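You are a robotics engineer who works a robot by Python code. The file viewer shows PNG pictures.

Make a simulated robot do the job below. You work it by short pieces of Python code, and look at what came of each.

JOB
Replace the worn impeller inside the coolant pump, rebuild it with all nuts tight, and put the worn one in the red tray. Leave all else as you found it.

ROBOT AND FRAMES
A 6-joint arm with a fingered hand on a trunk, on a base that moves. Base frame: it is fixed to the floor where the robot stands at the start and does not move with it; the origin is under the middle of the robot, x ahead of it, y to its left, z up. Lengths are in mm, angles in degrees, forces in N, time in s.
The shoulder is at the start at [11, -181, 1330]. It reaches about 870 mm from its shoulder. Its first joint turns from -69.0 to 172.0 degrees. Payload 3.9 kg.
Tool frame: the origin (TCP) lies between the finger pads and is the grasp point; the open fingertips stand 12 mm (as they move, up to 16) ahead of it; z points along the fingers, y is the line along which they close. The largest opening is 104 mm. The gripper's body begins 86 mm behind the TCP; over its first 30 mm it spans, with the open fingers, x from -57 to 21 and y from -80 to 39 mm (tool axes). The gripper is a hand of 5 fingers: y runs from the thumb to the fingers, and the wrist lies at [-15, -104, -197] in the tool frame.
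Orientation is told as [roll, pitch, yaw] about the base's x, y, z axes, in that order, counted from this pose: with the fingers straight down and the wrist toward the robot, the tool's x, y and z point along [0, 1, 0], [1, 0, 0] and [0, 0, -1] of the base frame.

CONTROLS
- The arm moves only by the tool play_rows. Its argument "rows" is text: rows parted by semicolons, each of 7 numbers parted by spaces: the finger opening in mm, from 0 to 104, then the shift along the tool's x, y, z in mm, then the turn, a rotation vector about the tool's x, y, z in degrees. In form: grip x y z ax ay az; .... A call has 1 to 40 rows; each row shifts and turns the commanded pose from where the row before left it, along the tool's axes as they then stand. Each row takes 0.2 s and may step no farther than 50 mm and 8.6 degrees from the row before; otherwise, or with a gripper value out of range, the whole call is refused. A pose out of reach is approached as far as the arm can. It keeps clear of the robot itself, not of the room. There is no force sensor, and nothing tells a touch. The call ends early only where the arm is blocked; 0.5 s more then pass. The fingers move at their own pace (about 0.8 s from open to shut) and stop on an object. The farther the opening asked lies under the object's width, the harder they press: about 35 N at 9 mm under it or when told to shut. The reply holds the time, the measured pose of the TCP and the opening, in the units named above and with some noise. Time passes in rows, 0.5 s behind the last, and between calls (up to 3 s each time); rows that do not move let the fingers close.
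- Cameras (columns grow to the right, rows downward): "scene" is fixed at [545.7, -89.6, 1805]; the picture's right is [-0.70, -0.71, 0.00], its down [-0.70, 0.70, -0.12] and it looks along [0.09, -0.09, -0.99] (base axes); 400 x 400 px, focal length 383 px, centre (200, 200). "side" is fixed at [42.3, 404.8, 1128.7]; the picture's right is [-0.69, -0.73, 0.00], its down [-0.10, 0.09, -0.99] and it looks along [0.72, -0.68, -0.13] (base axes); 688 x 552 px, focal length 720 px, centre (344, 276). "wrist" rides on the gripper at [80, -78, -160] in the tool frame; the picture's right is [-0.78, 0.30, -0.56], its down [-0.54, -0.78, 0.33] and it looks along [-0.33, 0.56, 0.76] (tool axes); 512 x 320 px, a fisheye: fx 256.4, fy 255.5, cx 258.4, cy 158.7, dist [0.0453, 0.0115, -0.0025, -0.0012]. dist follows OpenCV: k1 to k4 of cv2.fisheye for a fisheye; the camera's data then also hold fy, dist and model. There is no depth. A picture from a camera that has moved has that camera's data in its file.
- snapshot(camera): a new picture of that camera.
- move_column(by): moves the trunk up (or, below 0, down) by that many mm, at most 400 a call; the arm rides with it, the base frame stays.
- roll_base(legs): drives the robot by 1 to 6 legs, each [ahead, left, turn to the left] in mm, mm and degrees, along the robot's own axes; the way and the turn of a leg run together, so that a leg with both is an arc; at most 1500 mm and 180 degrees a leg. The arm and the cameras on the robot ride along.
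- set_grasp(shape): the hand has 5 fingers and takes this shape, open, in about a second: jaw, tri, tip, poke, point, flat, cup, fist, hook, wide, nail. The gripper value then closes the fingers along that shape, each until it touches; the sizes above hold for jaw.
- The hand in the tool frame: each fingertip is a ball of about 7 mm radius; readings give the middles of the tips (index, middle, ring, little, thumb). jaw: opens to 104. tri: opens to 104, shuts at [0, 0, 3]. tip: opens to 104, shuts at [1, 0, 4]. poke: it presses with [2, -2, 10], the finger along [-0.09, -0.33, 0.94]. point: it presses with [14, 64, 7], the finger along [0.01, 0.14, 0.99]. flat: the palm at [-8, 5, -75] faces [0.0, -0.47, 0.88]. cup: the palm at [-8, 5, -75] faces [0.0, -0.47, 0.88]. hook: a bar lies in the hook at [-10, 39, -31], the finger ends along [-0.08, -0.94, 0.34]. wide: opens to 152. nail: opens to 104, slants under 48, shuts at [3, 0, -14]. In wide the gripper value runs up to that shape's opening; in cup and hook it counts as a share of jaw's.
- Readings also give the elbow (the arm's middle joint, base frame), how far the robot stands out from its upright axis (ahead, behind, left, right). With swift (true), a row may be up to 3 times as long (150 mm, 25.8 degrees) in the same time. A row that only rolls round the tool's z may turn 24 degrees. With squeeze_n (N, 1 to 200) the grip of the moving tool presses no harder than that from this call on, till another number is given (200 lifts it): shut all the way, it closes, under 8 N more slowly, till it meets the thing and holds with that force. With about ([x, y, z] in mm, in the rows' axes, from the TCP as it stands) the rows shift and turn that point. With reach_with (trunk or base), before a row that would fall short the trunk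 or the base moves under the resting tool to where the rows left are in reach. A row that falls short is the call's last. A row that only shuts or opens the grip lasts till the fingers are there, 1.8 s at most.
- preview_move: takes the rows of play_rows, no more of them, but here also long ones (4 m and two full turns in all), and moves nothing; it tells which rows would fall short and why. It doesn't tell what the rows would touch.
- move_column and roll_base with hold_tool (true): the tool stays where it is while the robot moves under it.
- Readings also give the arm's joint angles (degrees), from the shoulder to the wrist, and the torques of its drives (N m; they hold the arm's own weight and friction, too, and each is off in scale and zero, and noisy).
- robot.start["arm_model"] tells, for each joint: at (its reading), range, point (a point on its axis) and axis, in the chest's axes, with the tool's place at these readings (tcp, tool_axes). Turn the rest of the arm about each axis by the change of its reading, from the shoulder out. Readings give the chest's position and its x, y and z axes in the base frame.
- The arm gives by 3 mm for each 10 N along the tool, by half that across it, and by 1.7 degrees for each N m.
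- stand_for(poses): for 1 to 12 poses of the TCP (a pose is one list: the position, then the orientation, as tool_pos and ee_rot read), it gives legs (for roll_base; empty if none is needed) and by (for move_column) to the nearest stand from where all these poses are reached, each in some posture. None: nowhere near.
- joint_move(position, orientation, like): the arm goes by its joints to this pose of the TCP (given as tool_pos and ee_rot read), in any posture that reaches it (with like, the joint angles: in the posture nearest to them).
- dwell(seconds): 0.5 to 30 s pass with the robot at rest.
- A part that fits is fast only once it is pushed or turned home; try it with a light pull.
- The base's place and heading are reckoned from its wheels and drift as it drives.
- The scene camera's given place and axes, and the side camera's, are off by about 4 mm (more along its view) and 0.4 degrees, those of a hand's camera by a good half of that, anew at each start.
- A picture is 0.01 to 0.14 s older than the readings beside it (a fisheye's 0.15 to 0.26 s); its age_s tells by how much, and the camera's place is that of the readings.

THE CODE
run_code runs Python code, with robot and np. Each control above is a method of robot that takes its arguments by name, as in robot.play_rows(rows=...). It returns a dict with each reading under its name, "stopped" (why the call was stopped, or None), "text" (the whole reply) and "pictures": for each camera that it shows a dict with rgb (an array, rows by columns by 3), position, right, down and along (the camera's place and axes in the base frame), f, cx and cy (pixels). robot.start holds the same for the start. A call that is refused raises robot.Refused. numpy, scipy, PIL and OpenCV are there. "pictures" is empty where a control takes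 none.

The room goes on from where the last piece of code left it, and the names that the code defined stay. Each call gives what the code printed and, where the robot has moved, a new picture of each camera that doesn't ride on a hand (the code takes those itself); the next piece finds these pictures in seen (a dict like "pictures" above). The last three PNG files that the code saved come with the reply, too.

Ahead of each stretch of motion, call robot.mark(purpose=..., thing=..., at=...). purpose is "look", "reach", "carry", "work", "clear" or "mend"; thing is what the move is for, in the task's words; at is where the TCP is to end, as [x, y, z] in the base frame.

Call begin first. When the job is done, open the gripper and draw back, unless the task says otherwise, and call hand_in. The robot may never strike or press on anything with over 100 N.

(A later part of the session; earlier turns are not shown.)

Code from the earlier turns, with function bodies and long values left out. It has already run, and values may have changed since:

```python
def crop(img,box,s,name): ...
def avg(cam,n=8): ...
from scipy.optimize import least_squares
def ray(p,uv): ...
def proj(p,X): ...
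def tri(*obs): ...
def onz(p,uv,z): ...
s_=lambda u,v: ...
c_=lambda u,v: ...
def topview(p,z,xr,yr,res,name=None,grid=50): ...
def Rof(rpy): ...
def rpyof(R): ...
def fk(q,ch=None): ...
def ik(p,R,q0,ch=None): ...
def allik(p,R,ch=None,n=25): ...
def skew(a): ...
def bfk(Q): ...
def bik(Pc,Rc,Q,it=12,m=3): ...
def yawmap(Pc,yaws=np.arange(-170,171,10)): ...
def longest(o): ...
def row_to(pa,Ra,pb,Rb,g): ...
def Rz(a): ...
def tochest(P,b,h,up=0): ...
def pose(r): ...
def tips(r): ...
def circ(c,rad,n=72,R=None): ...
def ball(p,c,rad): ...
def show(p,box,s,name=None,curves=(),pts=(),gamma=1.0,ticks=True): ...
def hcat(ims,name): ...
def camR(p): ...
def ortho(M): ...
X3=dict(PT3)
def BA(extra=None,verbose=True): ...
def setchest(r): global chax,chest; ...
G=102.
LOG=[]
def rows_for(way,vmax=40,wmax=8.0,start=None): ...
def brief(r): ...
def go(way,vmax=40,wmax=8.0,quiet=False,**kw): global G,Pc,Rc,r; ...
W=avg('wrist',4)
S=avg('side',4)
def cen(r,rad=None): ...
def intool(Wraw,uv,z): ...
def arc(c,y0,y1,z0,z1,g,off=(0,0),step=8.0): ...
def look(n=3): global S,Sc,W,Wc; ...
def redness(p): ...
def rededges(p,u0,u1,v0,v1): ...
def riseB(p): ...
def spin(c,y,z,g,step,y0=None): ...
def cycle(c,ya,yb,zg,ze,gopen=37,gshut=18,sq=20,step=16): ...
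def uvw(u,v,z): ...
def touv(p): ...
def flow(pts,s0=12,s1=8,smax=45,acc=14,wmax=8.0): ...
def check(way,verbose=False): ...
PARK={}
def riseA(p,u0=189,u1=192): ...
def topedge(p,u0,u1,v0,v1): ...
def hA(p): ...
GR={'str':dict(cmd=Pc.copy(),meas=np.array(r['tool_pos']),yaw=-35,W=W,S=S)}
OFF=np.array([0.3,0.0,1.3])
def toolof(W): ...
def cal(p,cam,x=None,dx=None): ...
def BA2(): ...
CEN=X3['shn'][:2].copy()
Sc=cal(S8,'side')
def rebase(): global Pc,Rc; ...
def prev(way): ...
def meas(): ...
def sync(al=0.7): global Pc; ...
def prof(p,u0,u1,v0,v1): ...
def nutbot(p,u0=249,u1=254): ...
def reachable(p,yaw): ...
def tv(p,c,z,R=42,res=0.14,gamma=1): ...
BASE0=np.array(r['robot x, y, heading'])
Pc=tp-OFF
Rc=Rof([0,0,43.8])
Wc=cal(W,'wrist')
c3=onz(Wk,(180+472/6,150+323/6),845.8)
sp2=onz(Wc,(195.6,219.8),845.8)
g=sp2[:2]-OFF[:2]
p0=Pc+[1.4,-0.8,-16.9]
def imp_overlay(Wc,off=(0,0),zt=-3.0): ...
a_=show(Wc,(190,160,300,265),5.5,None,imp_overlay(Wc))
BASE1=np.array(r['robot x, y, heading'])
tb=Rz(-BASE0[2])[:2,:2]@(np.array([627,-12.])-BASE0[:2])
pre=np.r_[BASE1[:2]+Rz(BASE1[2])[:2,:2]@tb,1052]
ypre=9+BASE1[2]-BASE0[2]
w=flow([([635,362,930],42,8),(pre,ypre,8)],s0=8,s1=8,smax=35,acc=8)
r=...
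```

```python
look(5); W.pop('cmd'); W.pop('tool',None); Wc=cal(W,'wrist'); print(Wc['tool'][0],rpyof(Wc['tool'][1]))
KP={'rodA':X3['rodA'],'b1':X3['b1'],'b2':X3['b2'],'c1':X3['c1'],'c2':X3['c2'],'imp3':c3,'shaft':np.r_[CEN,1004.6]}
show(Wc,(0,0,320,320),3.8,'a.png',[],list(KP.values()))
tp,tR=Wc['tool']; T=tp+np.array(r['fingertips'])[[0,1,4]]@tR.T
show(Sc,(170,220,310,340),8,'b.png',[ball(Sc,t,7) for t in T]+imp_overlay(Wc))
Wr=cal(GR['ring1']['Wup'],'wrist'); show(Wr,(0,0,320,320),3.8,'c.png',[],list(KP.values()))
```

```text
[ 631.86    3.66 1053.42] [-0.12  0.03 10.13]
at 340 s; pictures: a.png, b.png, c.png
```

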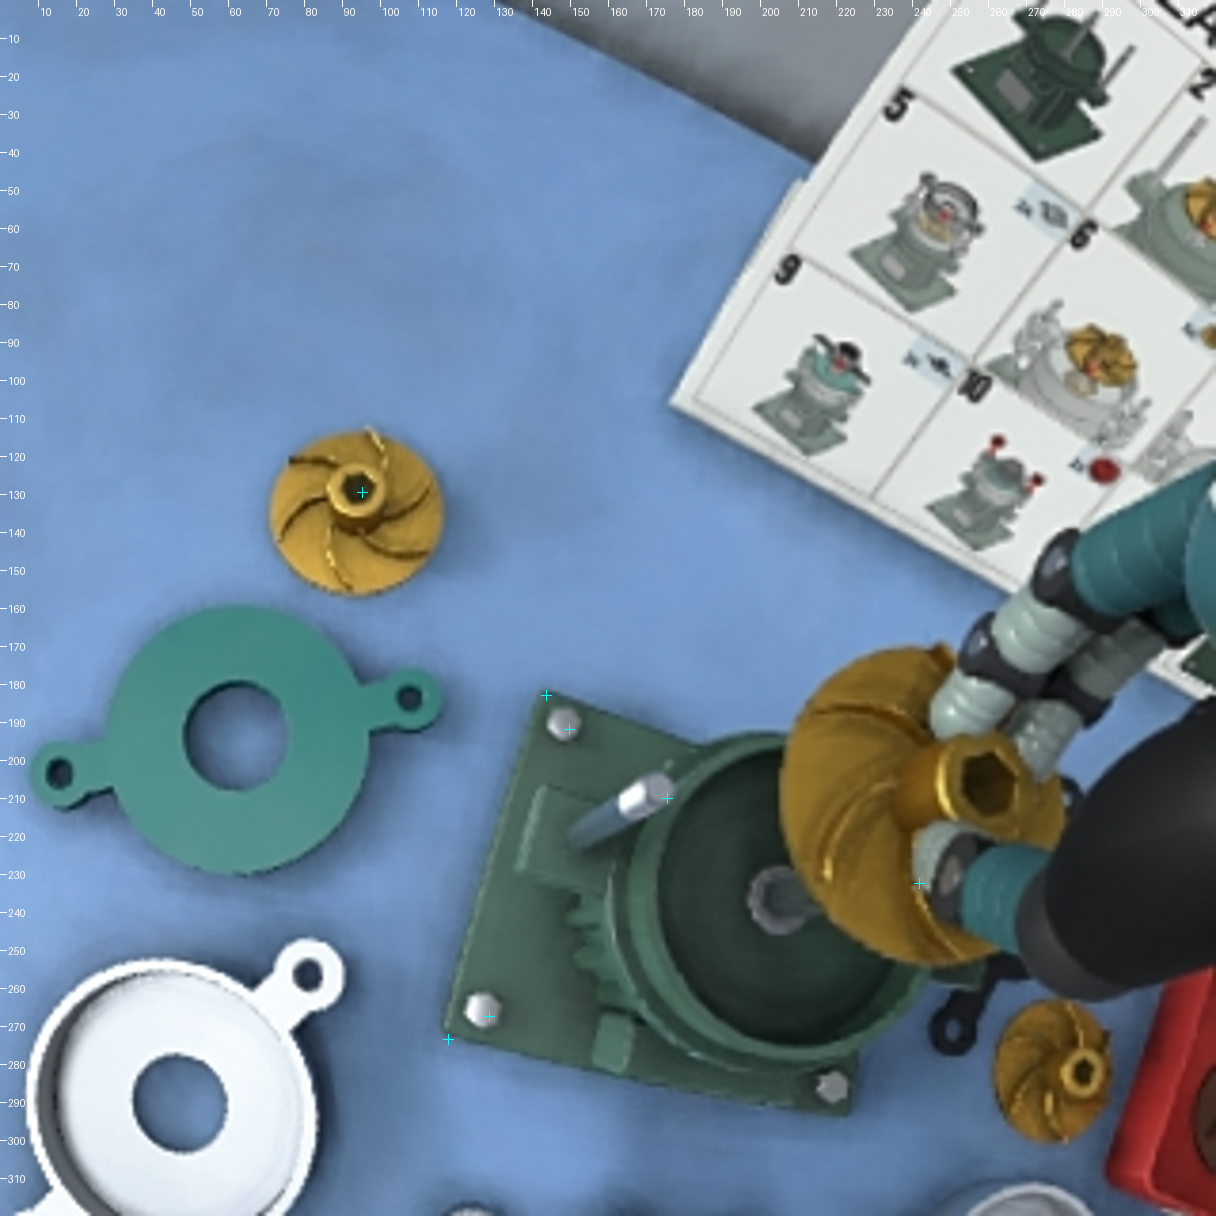

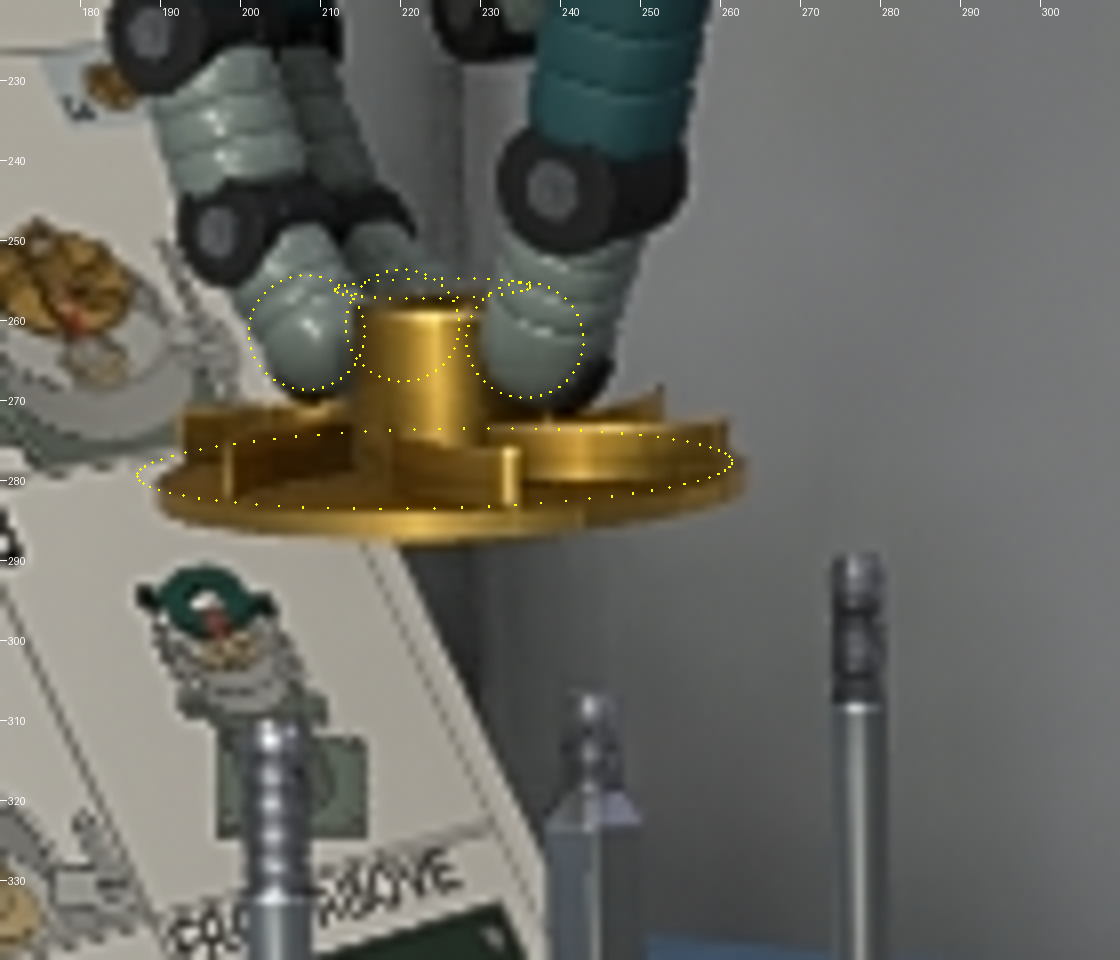

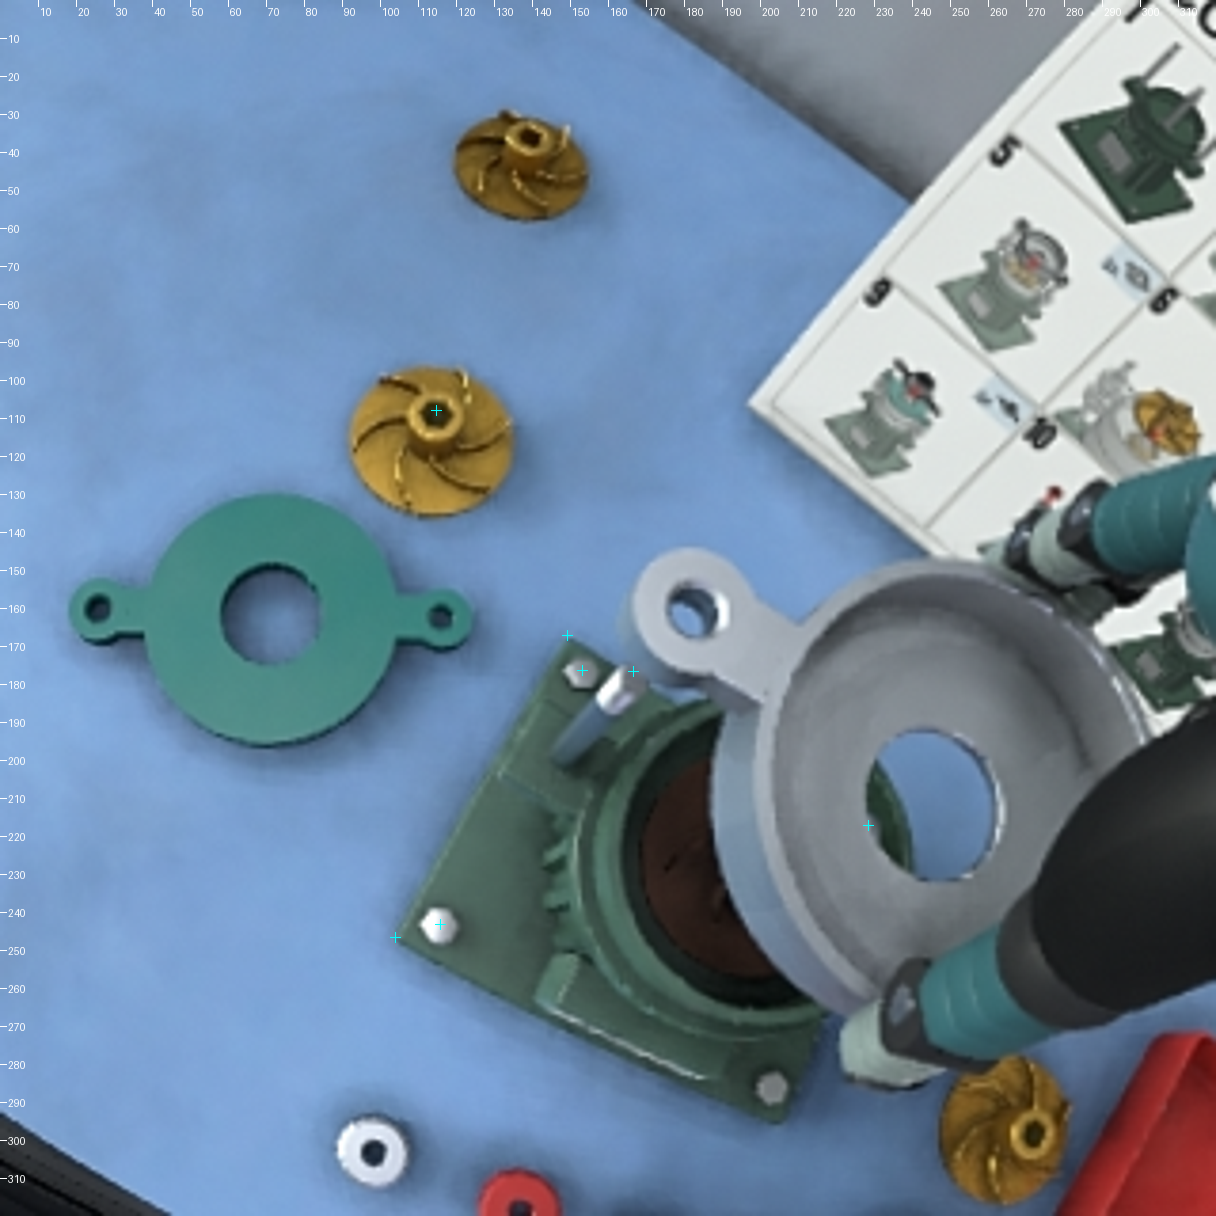

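```python
mt=[((435,413),(356,488),845.8),((97,608),(59,773),829.8),((442,618),(410,698),829.8),((581,673),(563,723),834),((439,926),(482,1009),834),((771,1088),(832,1087),834),((1034,1134),(1083,1072),845.8),((749,402),(669,401),825)]
Pa=np.array([onz(Wr,np.array(a_)/3.8,z)[:2] for a_,b_,z in mt]); Pb=np.array([onz(Wc,np.array(b_)/3.8,z)[:2] for a_,b_,z in mt])
print(Pa); print(Pa-Pb)
def fitT(Pa,Pb):
    s=least_squares(lambda x:(CEN+x[:2]+(Pb-CEN)@Rz(x[2])[:2,:2].T-Pa).ravel(),np.zeros(3)); return s.x,s.fun.reshape(-1,2)
x,res=fitT(Pa,Pb); print(x,res.round(1).T)
DR=x.copy()   # odometry frame -> my world frame
def drift(p,R):
    M=Rz(DR[2]); c=np.r_[CEN,0]; return c+np.r_[DR[:2],0]+M@(np.array(p)-c),M@R
def fixr(r):
    if r.get('fixed'): return r
    p,R=drift(r['tool_pos'],Rof(r['ee_rot'])); r['tool_pos']=p.round(2).tolist(); r['ee_rot']=rpyof(R).round(2).tolist()
    p,R=drift(r['chest position'],np.array(r['chest axes']).T); r['chest position']=p.tolist(); r['chest axes']=R.T.tolist(); r['fixed']=True; return r
def go(way,vmax=40,wmax=8.0,quiet=False,**kw):
    global Pc,Rc,G,r
    rows,end=rows_for(way,vmax,wmax); assert len(rows)<=40,len(rows)
    r=fixr(robot.play_rows(rows='; '.join(rows),**kw)); Pc,Rc,G=end; LOG.append((Pc.copy(),Rc.copy(),G,{k:v for k,v in r.items() if k!='pictures'}))
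    if not quiet: brief(r)
    if r['stopped'] or 'short' in r['text']: print('!!',r['text']); raise RuntimeError('stopped')
    return r
def look(n=3):
    global W,S,Wc,Sc
    W=avg('wrist',n); S=avg('side',n); p,R=drift(W['position'],camR(W)); W.update(position=p,right=R[:,0],down=R[:,1],along=R[:,2])
    W['r']={k:v for k,v in r.items() if k!='pictures'}; W['cmd']=(Pc.copy(),Rc.copy()); S['r']=W['r']; Wc=cal(W,'wrist'); Sc=cal(S,'side')
r=fixr(r); look(2); tp,tR=meas(); Pc=tp-OFF; Rc=Rof([0,0,rpyof(tR)[2]+0.3]); print(tp,rpyof(tR))
ic=CEN-OFF[:2]
robot.mark(purpose='carry',thing='new impeller onto the pump shaft',at=[628,-16,942])
go([([*(ic+[0.5,5]),1046],8.8,8,1),([*ic,1038],8.5,8,1),([*ic,1034],8.5,8,1),([*ic,1034],8.5,8,2)]); cen(r); look(6); tp,tR=Wc['tool']; print(tp,rpyof(tR))
show(Wc,(100,150,310,310),5.5,'a.png',imp_overlay(Wc),list(KP.values()))
show(Sc,(190,250,300,340),10,'b.png',imp_overlay(Wc),[np.r_[CEN,z] for z in (1004.6,1010,1020,1035)])
tv(Wc,tp,tp[2]+3,R=15,res=0.04).save('c.png')
```

```text
[[ 660.99  194.34]
 [ 507.79  200.27]
 [ 619.44  122.54]
 [ 651.64   71.81]
 [ 546.17   28.52]
 [ 600.55 -104.52]
 [ 666.92 -208.65]
 [ 806.18  136.85]]
[[-0.37 -4.07]
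 [-0.57 -3.52]
 [-0.8  -4.47]
 [-1.28 -4.22]
 [-1.38 -4.11]
 [-1.41 -3.93]
 [-2.09 -5.04]
 [ 0.03 -5.66]]
[-1.35 -4.35 -0.28] [[ 0.1  0.3  0.1  0.4  0.3 -0.3 -0.2 -0.6]
 [-0.4 -0.3  0.2 -0.3  0.1 -0.3  0.5  0.4]]
[ 630.6    -0.71 1053.42] [-0.12  0.03  9.85]
t 341.6 pos [625.68, -15.14, 1036.3] err [-1.9  0.8  2.3] rot [0.0, 0.1, 8.12] cmd [0.  0.  8.5] w 16.8 stop None
   tips [[8.0, 13.8, 2.6], [-9.2, 14.9, 3.4], [-1.0, -14.5, 2.5]] q [26.4, 11.2, 0.0, 104.1, -0.2, -95.1, 16.9] tq [14.32, 3.96, 0.25, 6.69, -0.91, 0.67, 0.11]
   grasp centre tool [-1.4  1.2] rad 8.7 world [ 627.1  -16.4 1033.5]
[ 626.48  -15.69 1035.84] [0.01 0.1  8.13]
at 342 s; pictures: scene, side, a.png, b.png, c.png
```

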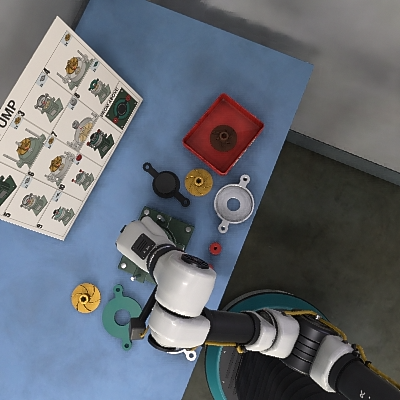

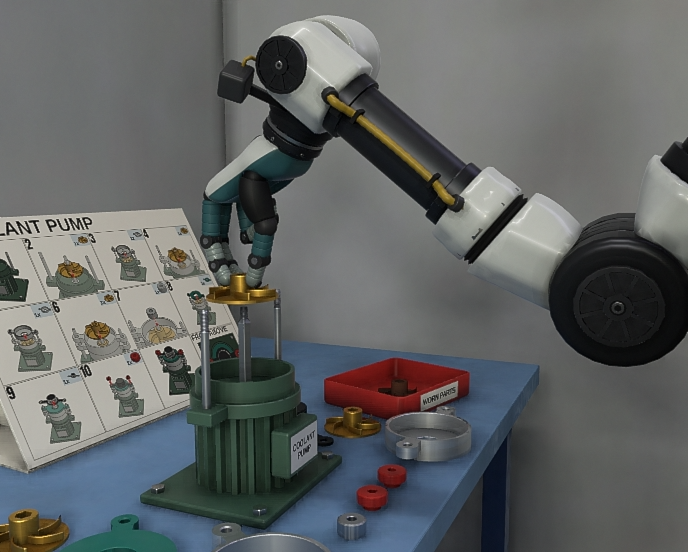

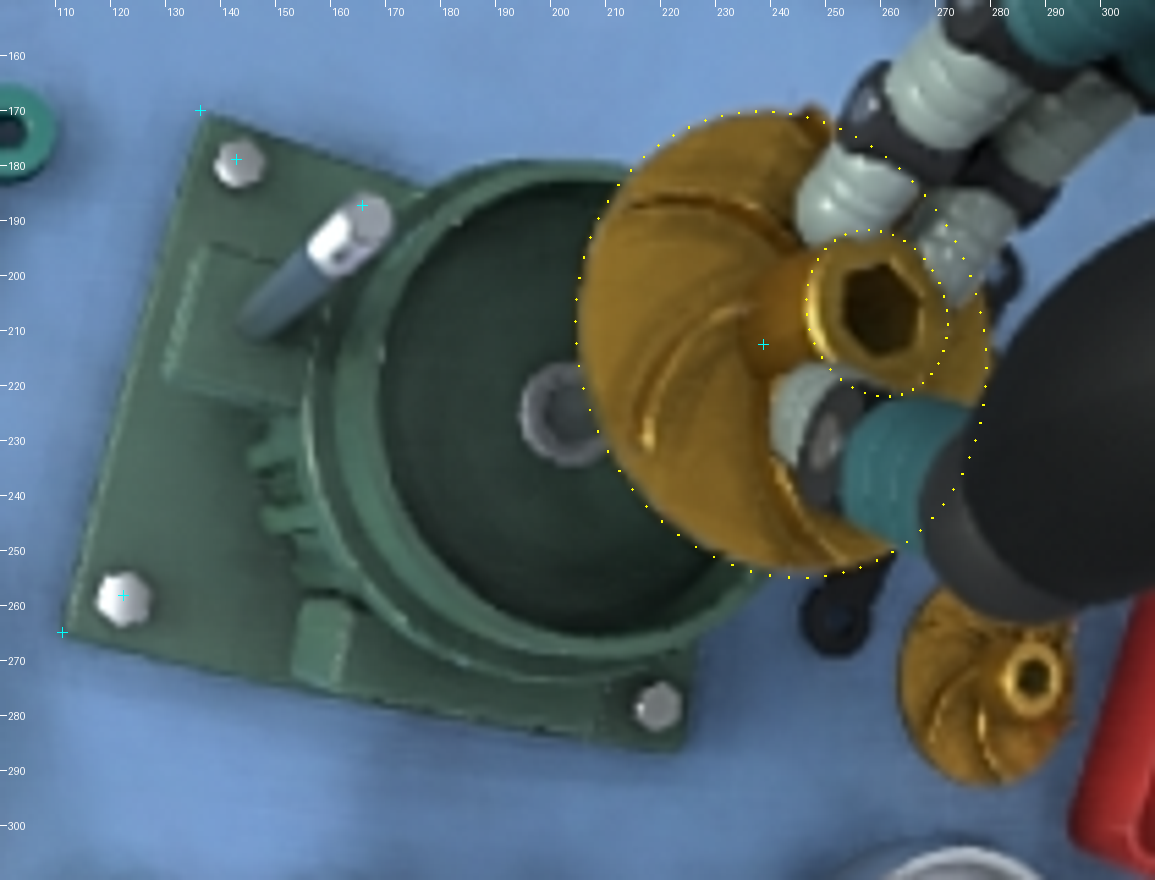

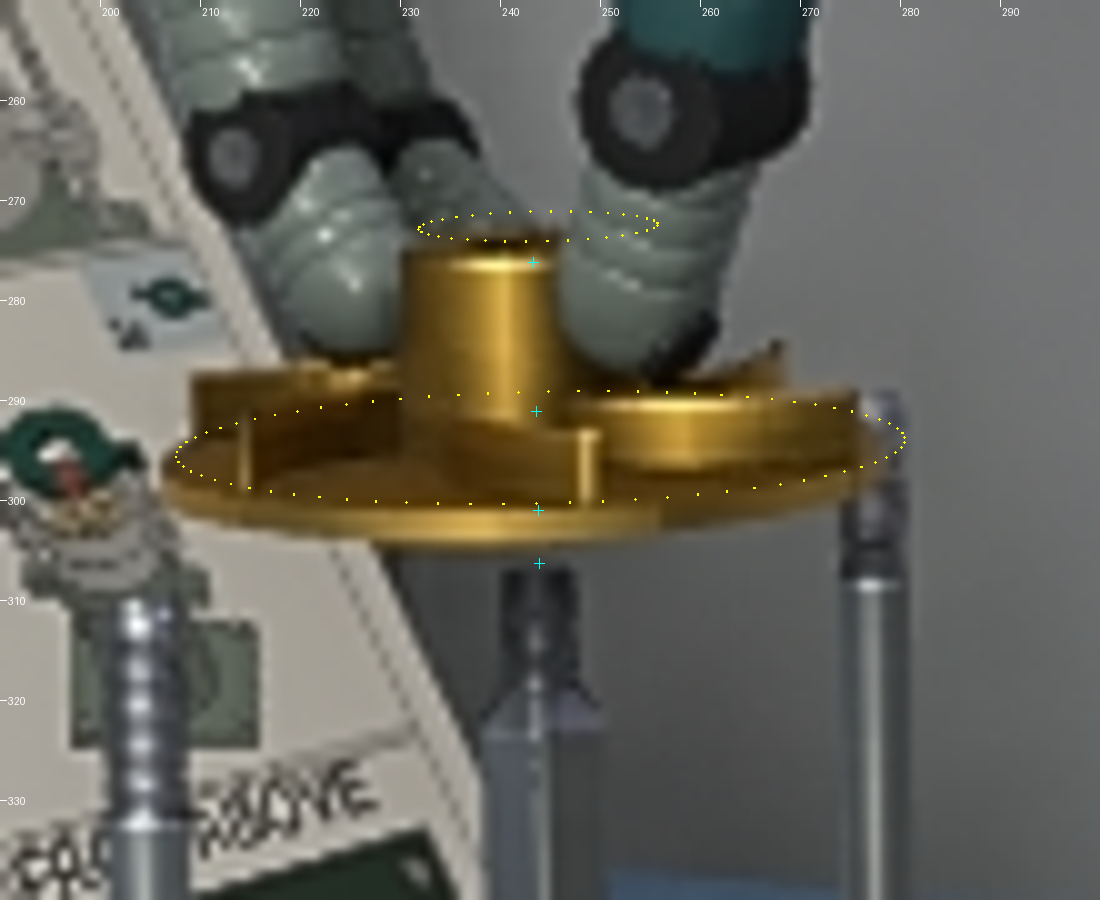

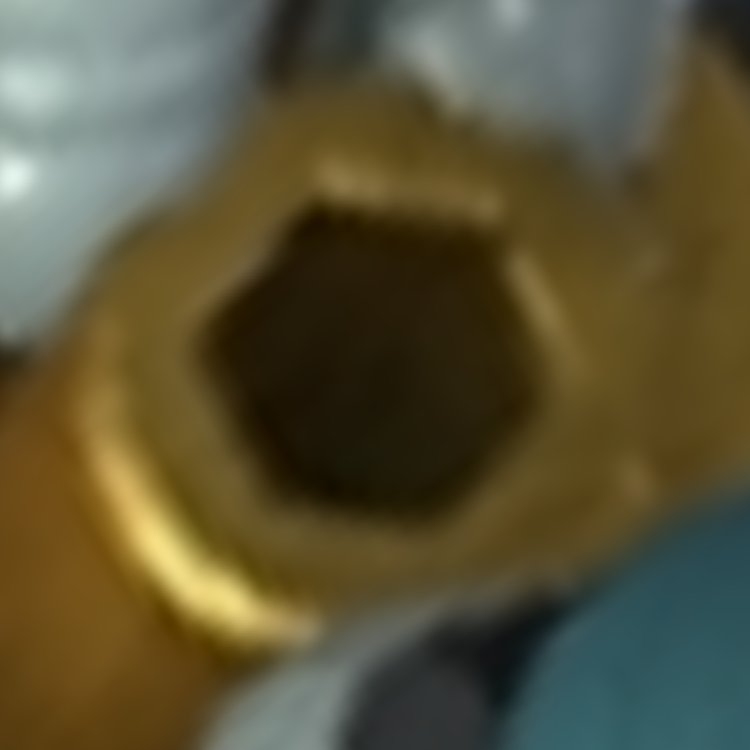

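```python
import inspect
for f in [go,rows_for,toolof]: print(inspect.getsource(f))
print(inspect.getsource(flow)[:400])
look(6)
print(Wc['tool'][0], rpyof(Wc['tool'][1]), meas()[0])
shaft=[circ([*CEN,z],rr_,24) for z,rr_ in [(1004.6,4),(988,7)]]
rods=[circ([602.2,47.2,1012.4],3.75,16),circ([653.4,-79.0,1012.4],3.75,16)]
a=show(Sc,(195,235,300,400),6,curves=imp_overlay(Wc,(0,0),-0.5)+shaft+rods,gamma=0.8)
b=show(Sc,(195,235,300,400),6,gamma=0.8)
hcat([a,b],'a.png')
show(Wc,(130,20,420,300),4,'b.png',curves=imp_overlay(Wc,(0,0),-0.5)+shaft+rods,gamma=0.8)
```

```text
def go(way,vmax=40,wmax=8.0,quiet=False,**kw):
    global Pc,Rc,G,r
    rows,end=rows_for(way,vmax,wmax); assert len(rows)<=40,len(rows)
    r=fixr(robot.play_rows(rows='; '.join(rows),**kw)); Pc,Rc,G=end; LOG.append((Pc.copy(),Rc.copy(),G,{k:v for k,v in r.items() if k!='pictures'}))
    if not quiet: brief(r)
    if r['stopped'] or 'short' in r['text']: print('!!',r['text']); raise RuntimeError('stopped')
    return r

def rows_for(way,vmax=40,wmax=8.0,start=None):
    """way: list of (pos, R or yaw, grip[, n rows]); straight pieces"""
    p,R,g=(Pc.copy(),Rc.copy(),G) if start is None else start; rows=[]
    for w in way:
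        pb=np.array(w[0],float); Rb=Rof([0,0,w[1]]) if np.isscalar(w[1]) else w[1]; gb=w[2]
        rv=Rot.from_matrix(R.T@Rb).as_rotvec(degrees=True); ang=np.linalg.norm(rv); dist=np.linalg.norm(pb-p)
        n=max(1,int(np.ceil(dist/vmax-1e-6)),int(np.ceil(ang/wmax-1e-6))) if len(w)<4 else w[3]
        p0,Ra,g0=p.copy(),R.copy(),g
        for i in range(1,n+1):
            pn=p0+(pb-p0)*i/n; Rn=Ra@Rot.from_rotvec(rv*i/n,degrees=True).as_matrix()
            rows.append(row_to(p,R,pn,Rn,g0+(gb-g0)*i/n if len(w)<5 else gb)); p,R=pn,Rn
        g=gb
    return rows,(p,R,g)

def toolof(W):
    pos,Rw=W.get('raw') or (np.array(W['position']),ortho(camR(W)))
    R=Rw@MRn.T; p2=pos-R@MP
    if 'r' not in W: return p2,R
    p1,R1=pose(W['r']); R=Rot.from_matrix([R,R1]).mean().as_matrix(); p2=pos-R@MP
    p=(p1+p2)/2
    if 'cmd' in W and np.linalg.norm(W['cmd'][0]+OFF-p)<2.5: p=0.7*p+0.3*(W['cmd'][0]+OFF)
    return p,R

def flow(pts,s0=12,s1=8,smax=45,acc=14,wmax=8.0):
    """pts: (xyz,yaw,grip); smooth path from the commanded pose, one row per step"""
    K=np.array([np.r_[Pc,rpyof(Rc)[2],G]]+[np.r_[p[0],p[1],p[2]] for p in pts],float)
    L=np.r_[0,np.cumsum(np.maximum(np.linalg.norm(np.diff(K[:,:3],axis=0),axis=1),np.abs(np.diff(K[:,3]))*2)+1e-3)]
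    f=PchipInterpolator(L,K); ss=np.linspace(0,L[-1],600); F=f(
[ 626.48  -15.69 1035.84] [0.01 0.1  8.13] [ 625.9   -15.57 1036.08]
at 342 s; pictures: a.png, b.png
```

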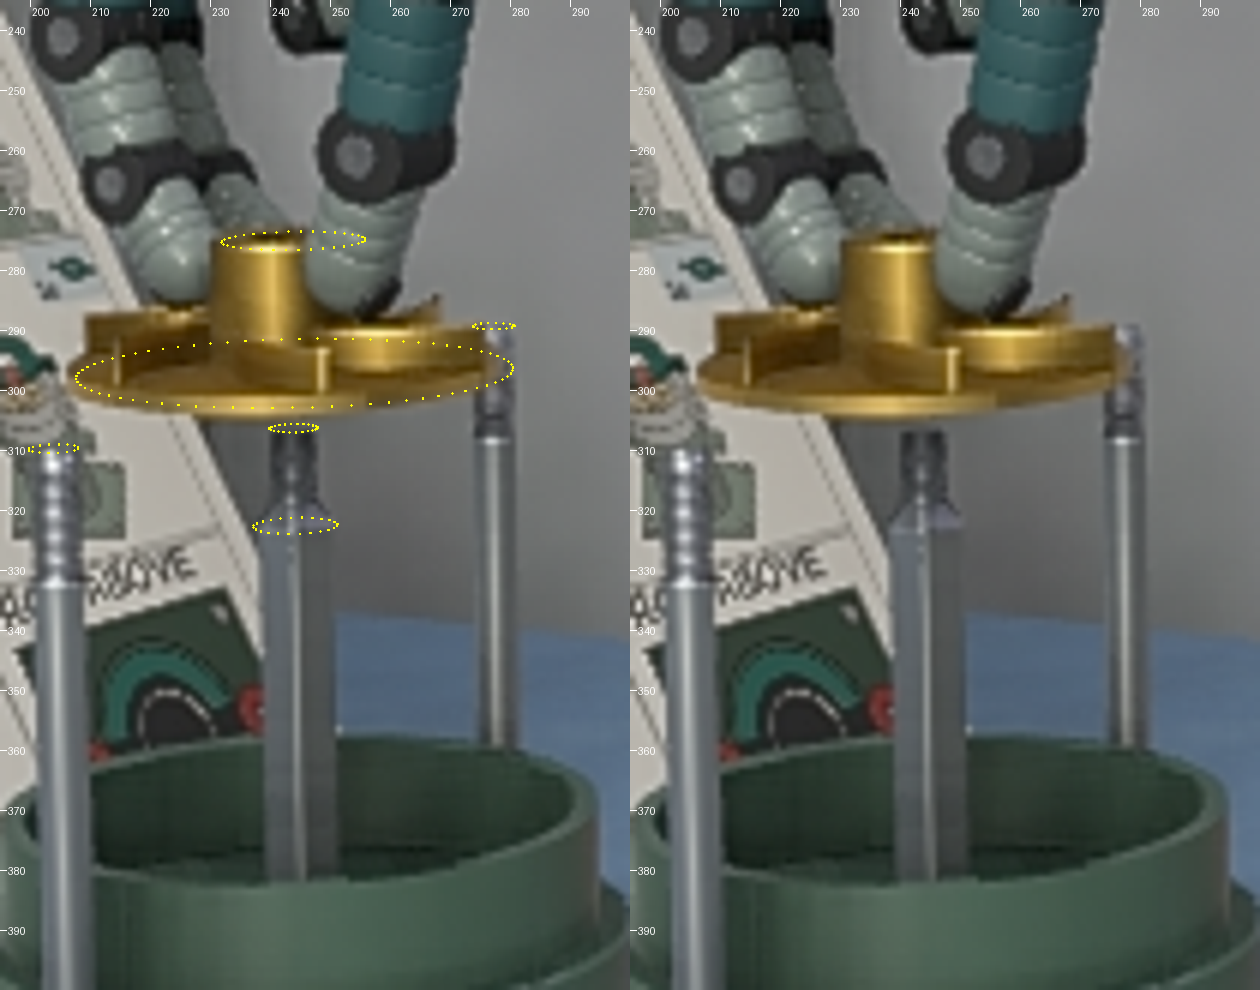

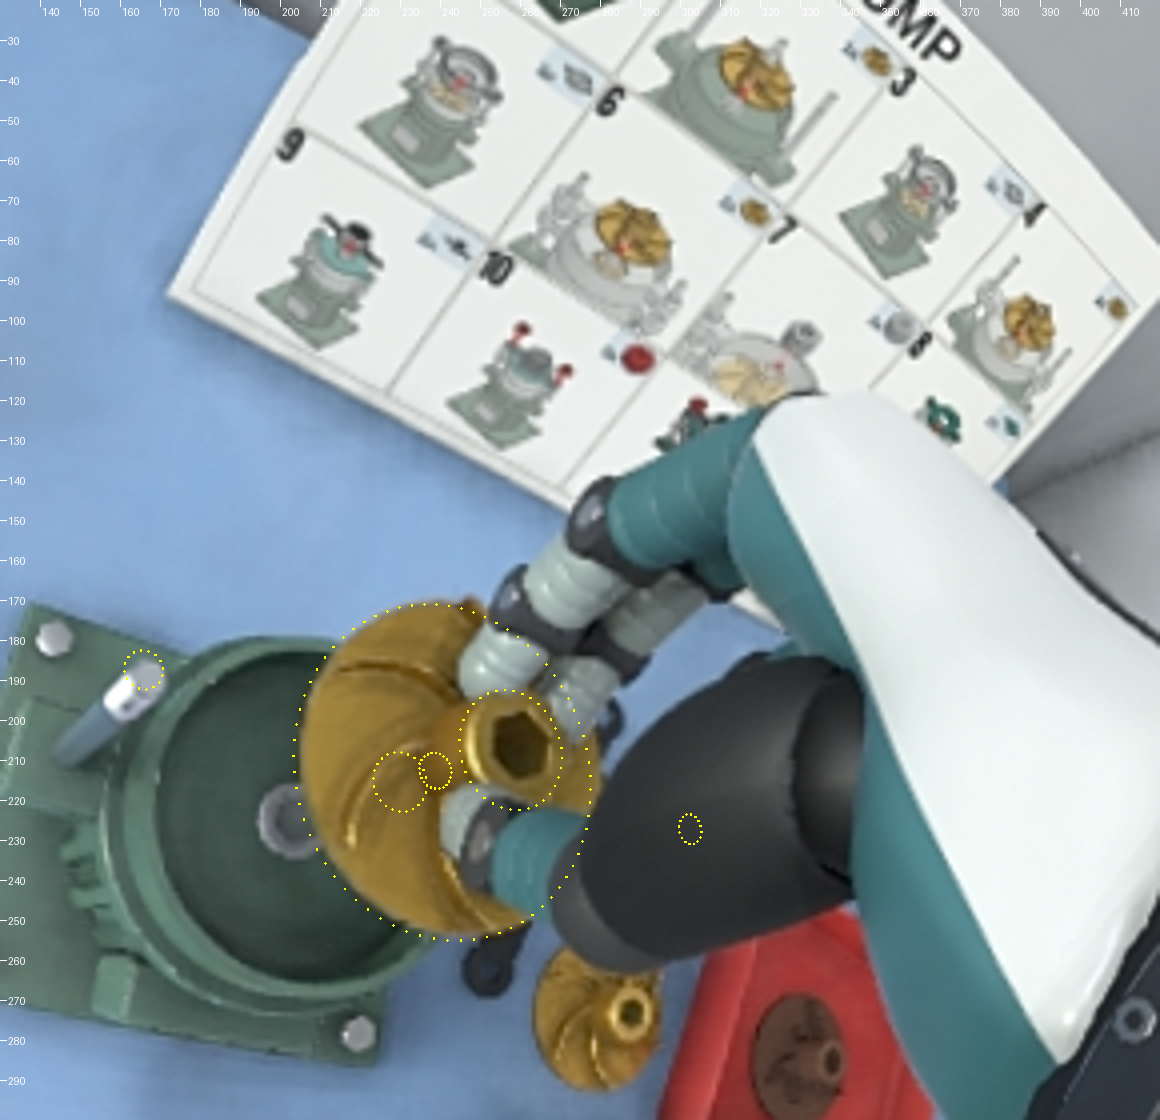

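```python
robot.mark(purpose='carry',thing='new impeller onto the pump shaft',at=[627,-16.5,943])
c=np.array([626.7,-16.7])
w=[([*c,1030],8.5,8,1),([*c,1014],8.5,8,2),([*c,1002],8.5,8,3),([*c,1002],8.5,8,1)]
go(w,squeeze_n=18)
look(4)
print(Wc['tool'][0], rpyof(Wc['tool'][1]), meas()[0])
a=show(Sc,(195,255,300,400),6,curves=imp_overlay(Wc,(-1,1),-0.5)+shaft+rods,gamma=0.8)
b=show(Wc,(170,140,320,285),5,curves=imp_overlay(Wc,(-1,1),-0.5),gamma=0.8)
hcat([a,b],'a.png')
```

```text
t 343.0 pos [625.77, -16.04, 1002.1] err [-0.9  0.7  0.1] rot [-0.0, 0.2, 8.12] cmd [0.  0.  8.5] w 16.8 stop None
   tips [[8.0, 13.8, 2.6], [-9.2, 14.9, 3.4], [-1.0, -14.5, 2.5]] q [23.3, 10.9, 0.0, 101.8, -0.5, -89.8, 17.5] tq [13.73, 3.61, 0.63, 6.36, -1.22, 1.1, 0.01]
[ 626.32  -16.79 1002.93] [0.05 0.21 8.15] [ 626.03  -16.83 1002.77]
at 343 s; pictures: scene, side, a.png
```

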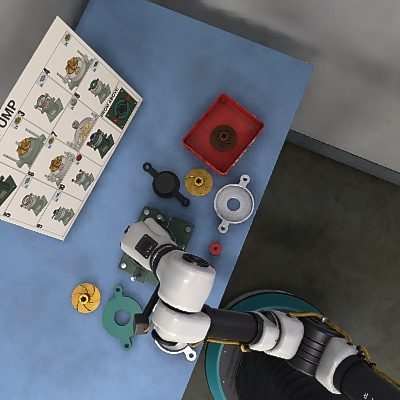

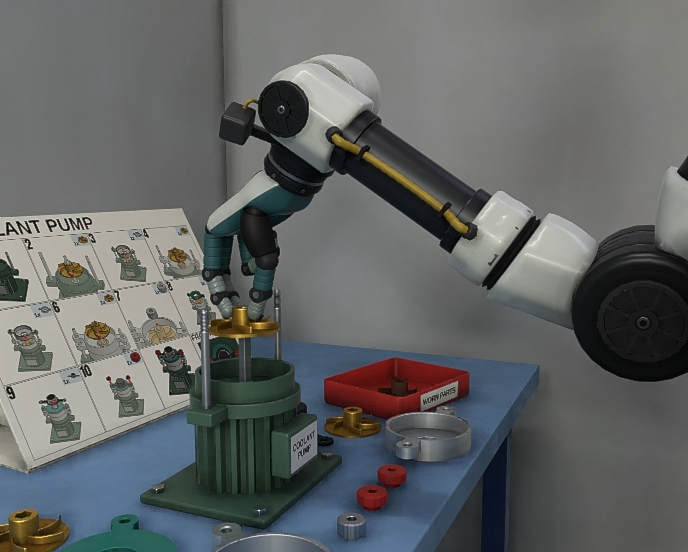

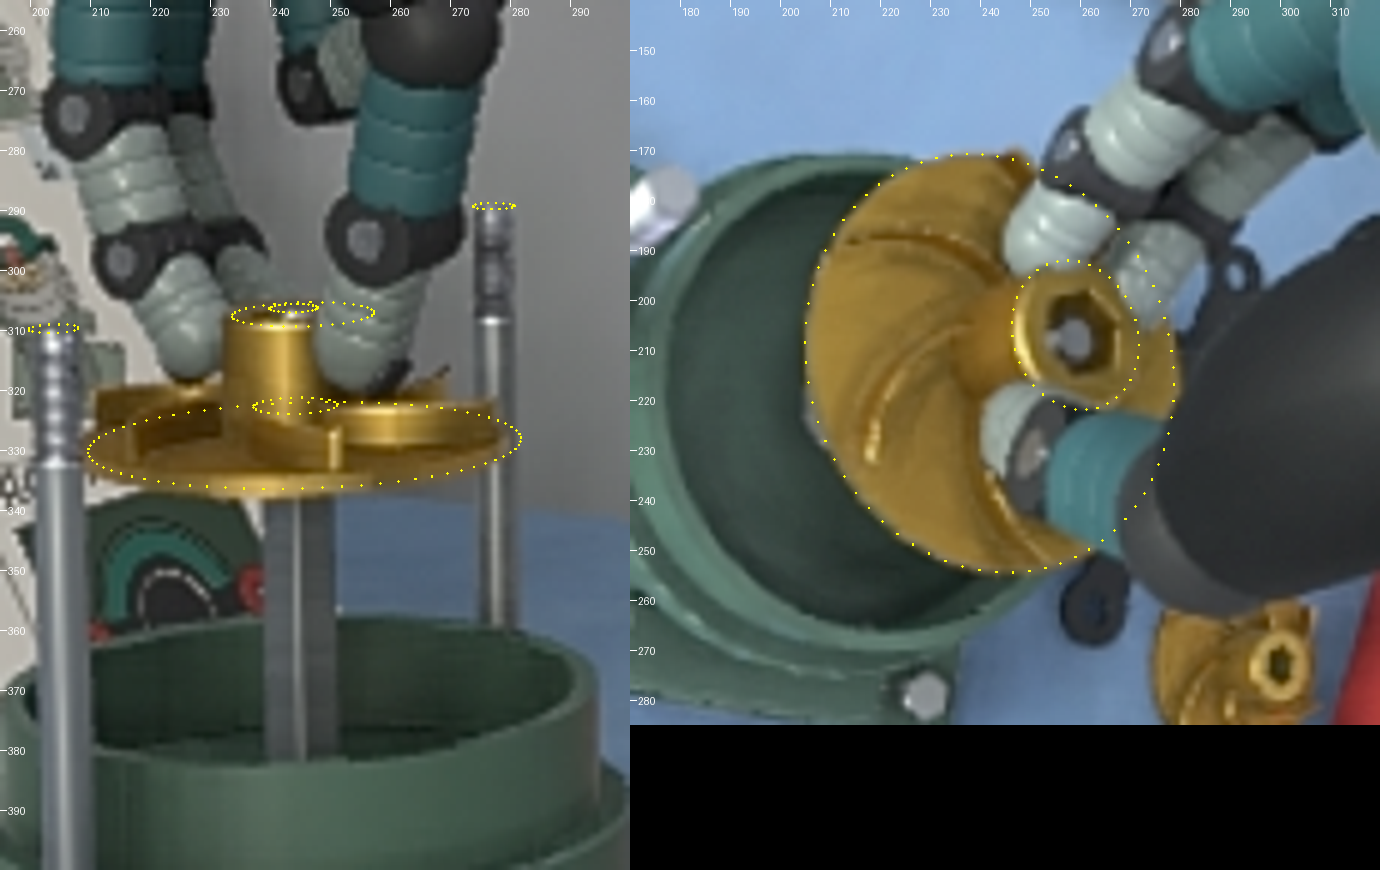

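```python
c=np.array([626.9,-16.6])
w=[([*c,992],8.5,8,1),([*c,953],8.5,8,3),([*c,945],8.5,8,1),([*c,941],8.5,8,1),([*c,941],8.5,8,1)]
assert check(w) and prev(w)
go(w,squeeze_n=18)
look(4)
print(Wc['tool'][0], rpyof(Wc['tool'][1]), meas()[0])
a=show(Sc,(195,275,300,420),6,curves=[circ([*CEN,943.7],11.8,36)]+shaft+rods,gamma=0.8)
b=show(Wc,(170,140,320,285),5,curves=imp_overlay(Wc,(-1,1),-0.5),gamma=0.8)
hcat([a,b],'a.png')
```

```text
check rows 5 err 0.0 sv 94 qmin [ 19.  11.  95.  -1. -87.  18.] qmax [ 22.  12. 100.   1. -79.  18.] elbow zmin [ 244. -122. 1032.]
preview: every row is in reach
t 344.5 pos [625.58, -15.24, 943.5] err [-1.3  1.4  2.5] rot [0.0, 0.1, 8.12] cmd [0.  0.  8.5] w 16.5 stop None
   tips [[8.0, 13.8, 2.6], [-8.0, 15.1, 3.4], [-1.0, -14.5, 2.5]] q [18.8, 9.9, 0.0, 96.3, -1.8, -79.8, 18.3] tq [13.07, 3.98, 0.18, 6.03, -1.17, 0.99, 0.03]
[626.04 -16.02 943.03] [0.05 0.11 8.08] [625.54 -15.76 943.34]
at 345 s; pictures: scene, side, a.png
```

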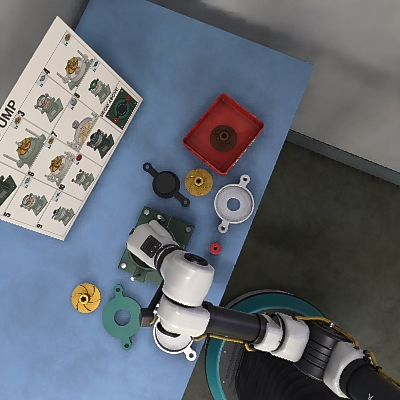

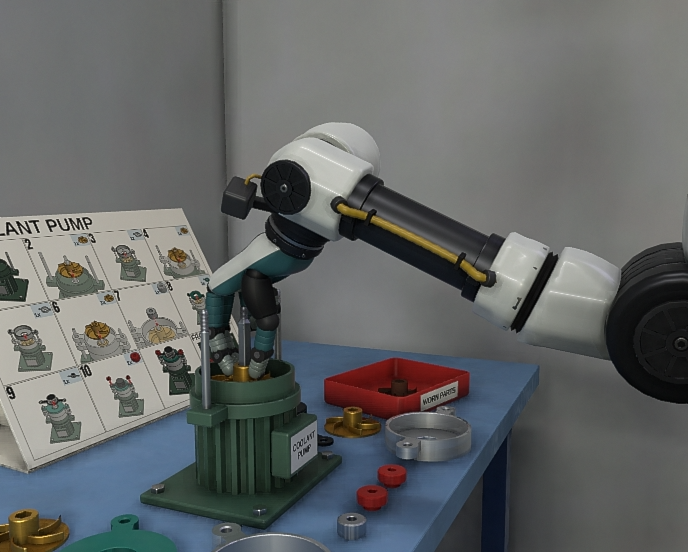

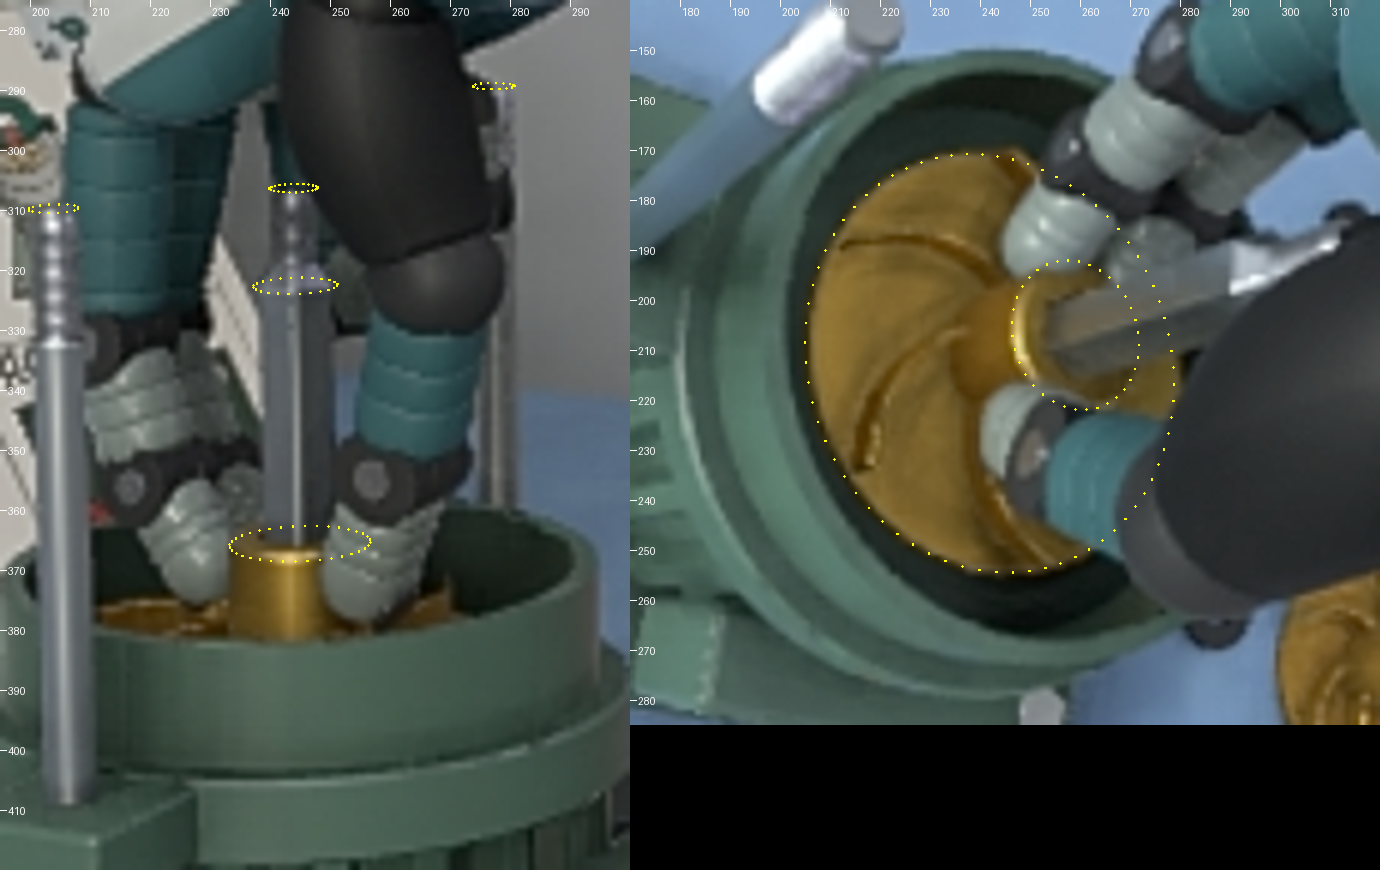

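```python
print({k:(v.keys()) for k,v in PARK.items()}); print({k:list(v.keys()) for k,v in GR.items()})
print(PARK['ring1']['cmd'][0], rpyof(PARK['ring1']['cmd'][1]))
p1=np.array([450.7,96.8])-OFF[:2]
w1=[([*c,941.7],8.5,36,1),([*c,952],8.5,36,1),([*c,985],8.5,36,1),([*c,1016],10,36,1)]
sv=(Pc.copy(),Rc.copy(),G)
Pc,Rc,G=np.array([*c,1016.]),Rof([0,0,10]),36
w2=flow([(uvw(-12,14,1036),20,44),(uvw(-48,68,1040),46,62),(uvw(-100,140,1015),70,85),(uvw(-120,168,945),80,100),([*p1,890],82,104),([*p1,866],82,104)],s0=28,s1=8)
Pc,Rc,G=sv
w2+= [([*p1,866],82,104,1)]
print(len(w2), check(w1+w2), prev(w1+w2))
```

```text
{'nutB': dict_keys(['cmd', 'meas', 'yaw', 'W']), 'nutA': dict_keys(['cmd', 'meas', 'yaw', 'W']), 'str': dict_keys(['cmd', 'meas', 'yaw', 'W']), 'cov': dict_keys(['cmd', 'meas', 'yaw', 'W']), 'shn': dict_keys(['cmd', 'meas', 'yaw', 'W']), 'imp3': dict_keys(['cmd', 'meas', 'yaw', 'W']), 'ring2': dict_keys(['cmd', 'meas', 'yaw', 'W']), 'imp2': dict_keys(['cmd', 'meas', 'yaw', 'W']), 'ring1': dict_keys(['cmd', 'meas', 'yaw', 'W'])}
{'str': ['cmd', 'meas', 'yaw', 'W', 'S', 'Wup', 'Sup'], 'cov': ['cmd', 'meas', 'yaw', 'W', 'S', 'Wup', 'Sup'], 'imp3': ['cmd', 'meas', 'yaw', 'W', 'S', 'Wup', 'Sup'], 'ring2': ['cmd', 'meas', 'yaw', 'W', 'S', 'Wup', 'Sup'], 'imp2': ['cmd', 'meas', 'yaw', 'W', 'S', 'Wup', 'Sup'], 'ring1': ['cmd', 'meas', 'yaw', 'W', 'S', 'Wup', 'Sup'], 'imp1': ['cmd', 'meas', 'yaw', 'W', 'S']}
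Traceback (most recent call last):
  File "code83", line 2, in <module>
    print(PARK['ring1']['cmd'][0], rpyof(PARK['ring1']['cmd'][1]))
                                   ~~~~~^^^^^^^^^^^^^^^^^^^^^^^^^
  File "code4", line 22, in rpyof
    def rpyof(R): return Rot.from_matrix(R@R0.T).as_euler('xyz',degrees=True)
                                         ~^~~~~
ValueError: matmul: Input operand 0 does not have enough dimensions (has 0, gufunc core with signature (n?,k),(k,m?)->(n?,m?) requires 1)
at 345 s; pictures: none, as the robot has not moved
```

```python
for k,v in PARK.items(): print(k,np.round(v['cmd'],1),np.round(v['meas'],1),v['yaw'],v['W']['r']['opening'] if 'opening' in v['W']['r'] else list(v['W']['r'].keys()))
for k,v in GR.items(): print(k,np.round(v['cmd'],1),np.round(v['meas'],1),v['yaw'])
p1=np.array([450.7,96.8])-OFF[:2]
w1=[([*c,941.7],8.5,36,1),([*c,952],8.5,36,1),([*c,985],8.5,36,1),([*c,1016],10,36,1)]
sv=(Pc.copy(),Rc.copy(),G)
Pc,Rc,G=np.array([*c,1016.]),Rof([0,0,10]),36
w2=flow([(uvw(-12,14,1036),20,44),(uvw(-48,68,1040),46,62),(uvw(-100,140,1015),70,85),(uvw(-120,168,945),80,100),([*p1,890],82,104),([*p1,866],82,104)],s0=28,s1=8)
Pc,Rc,G=sv
w2+= [([*p1,866],82,104,1)]
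print(len(w2), check(w1+w2), prev(w1+w2))
for x in w2: print(np.round(x[0]),round(x[1]),round(x[2]))
```

```text
nutB [ 518.9 -119.2  834.5] [ 519.4 -118.3  836.2] 60 ['stopped', 'text', 'time', 'tool_pos', 'ee_rot', 'width', 'shape', 'fingertips', 'joint angles', 'joint torques', 'elbow', "joints allow a turn about the tool's z of", 'trunk travel left (down, up)', 'robot x, y, heading', 'stands out', 'chest position', 'chest axes']
nutA [498.1 -68.3 835.8] [498.5 -68.2 836.5] 60 ['stopped', 'text', 'time', 'tool_pos', 'ee_rot', 'width', 'shape', 'fingertips', 'joint angles', 'joint torques', 'elbow', "joints allow a turn about the tool's z of", 'trunk travel left (down, up)', 'robot x, y, heading', 'stands out', 'chest position', 'chest axes']
str [ 725.3 -148.1  842. ] [ 725.5 -147.5  843.4] 35 ['stopped', 'text', 'time', 'tool_pos', 'ee_rot', 'width', 'shape', 'fingertips', 'joint angles', 'joint torques', 'elbow', "joints allow a turn about the tool's z of", 'trunk travel left (down, up)', 'robot x, y, heading', 'stands out', 'chest position', 'chest axes']
cov [565.2 164.2 829.2] [564.9 164.4 830.9] 54 ['stopped', 'text', 'time', 'tool_pos', 'ee_rot', 'width', 'shape', 'fingertips', 'joint angles', 'joint torques', 'elbow', "joints allow a turn about the tool's z of", 'trunk travel left (down, up)', 'robot x, y, heading', 'stands out', 'chest position', 'chest axes']
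shn [477.4 -17.6 833.4] [476.8 -18.9 832. ] 62 ['stopped', 'text', 'time', 'tool_pos', 'ee_rot', 'width', 'shape', 'fingertips', 'joint angles', 'joint torques', 'elbow', "joints allow a turn about the tool's z of", 'trunk travel left (down, up)', 'robot x, y, heading', 'stands out', 'chest position', 'chest axes']
imp3 [662.1 192.2 841. ] [662.6 192.8 841.9] 38 ['stopped', 'text', 'time', 'tool_pos', 'ee_rot', 'width', 'shape', 'fingertips', 'joint angles', 'joint torques', 'elbow', "joints allow a turn about the tool's z of", 'trunk travel left (down, up)', 'robot x, y, heading', 'stands out', 'chest position', 'chest axes']
ring2 [ 565.8 -230.   841.4] [ 565.3 -230.   843. ] 20 ['stopped', 'text', 'time', 'tool_pos', 'ee_rot', 'width', 'shape', 'fingertips', 'joint angles', 'joint torques', 'elbow', "joints allow a turn about the tool's z of", 'trunk travel left (down, up)', 'robot x, y, heading', 'stands out', 'chest position', 'chest axes']
imp2 [ 670.5 -211.   842.4] [ 670.6 -211.1  844. ] 30 ['stopped', 'text', 'time', 'tool_pos', 'ee_rot', 'width', 'shape', 'fingertips', 'joint angles', 'joint torques', 'elbow', "joints allow a turn about the tool's z of", 'trunk travel left (down, up)', 'robot x, y, heading', 'stands out', 'chest position', 'chest axes']
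ring1 [450.9  95.7 842.6] [450.7  96.8 843.9] 82 ['stopped', 'text', 'time', 'tool_pos', 'ee_rot', 'width', 'shape', 'fingertips', 'joint angles', 'joint torques', 'elbow', "joints allow a turn about the tool's z of", 'trunk travel left (down, up)', 'robot x, y, heading', 'stands out', 'chest position', 'chest axes']
str [ 626.3  -17.  1018.5] [ 627.1  -16.4 1020.9] -35
cov [627.  -16.  995.7] [627.  -15.5 996.8] 22.3
imp3 [627.6 -15.9 990.3] [627.6 -16.6 990.1] 30
ring2 [627.8 -15.5 984.8] [628.6 -15.9 986.3] 22.3
imp2 [627.6 -15.9 964.8] [628.5 -16.3 966.7] 30
ring1 [627.5 -15.9 960. ] [628.1 -15.5 961.5] 22.3
imp1 [627.6 -15.9 940.2] [628.6 -16.8 942.6] 8
check rows 18 err 0.0 sv 63 qmin [   6.    0.   95.   -1. -106.  -49.] qmax [ 24.  16. 122.  32. -79.  18.] elbow zmin [ 156.  -99. 1004.]
preview: every row is in reach
14 True True
[ 616.  -10. 1034.] 17 42
[ 603.   -2. 1037.] 25 48
[ 588.    8. 1039.] 32 53
[ 572.   19. 1040.] 40 58
[ 554.   32. 1040.] 47 63
[ 532.   45. 1037.] 55 70
[ 507.   61. 1029.] 62 77
[ 483.   76. 1015.] 70 85
[463.  89. 982.] 76 94
[453.  95. 942.] 80 100
[451.  97. 905.] 82 104
[450.  97. 879.] 82 104
[450.  97. 866.] 82 104
[450.  97. 866.] 82 104
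at 345 s; pictures: scene, side
```

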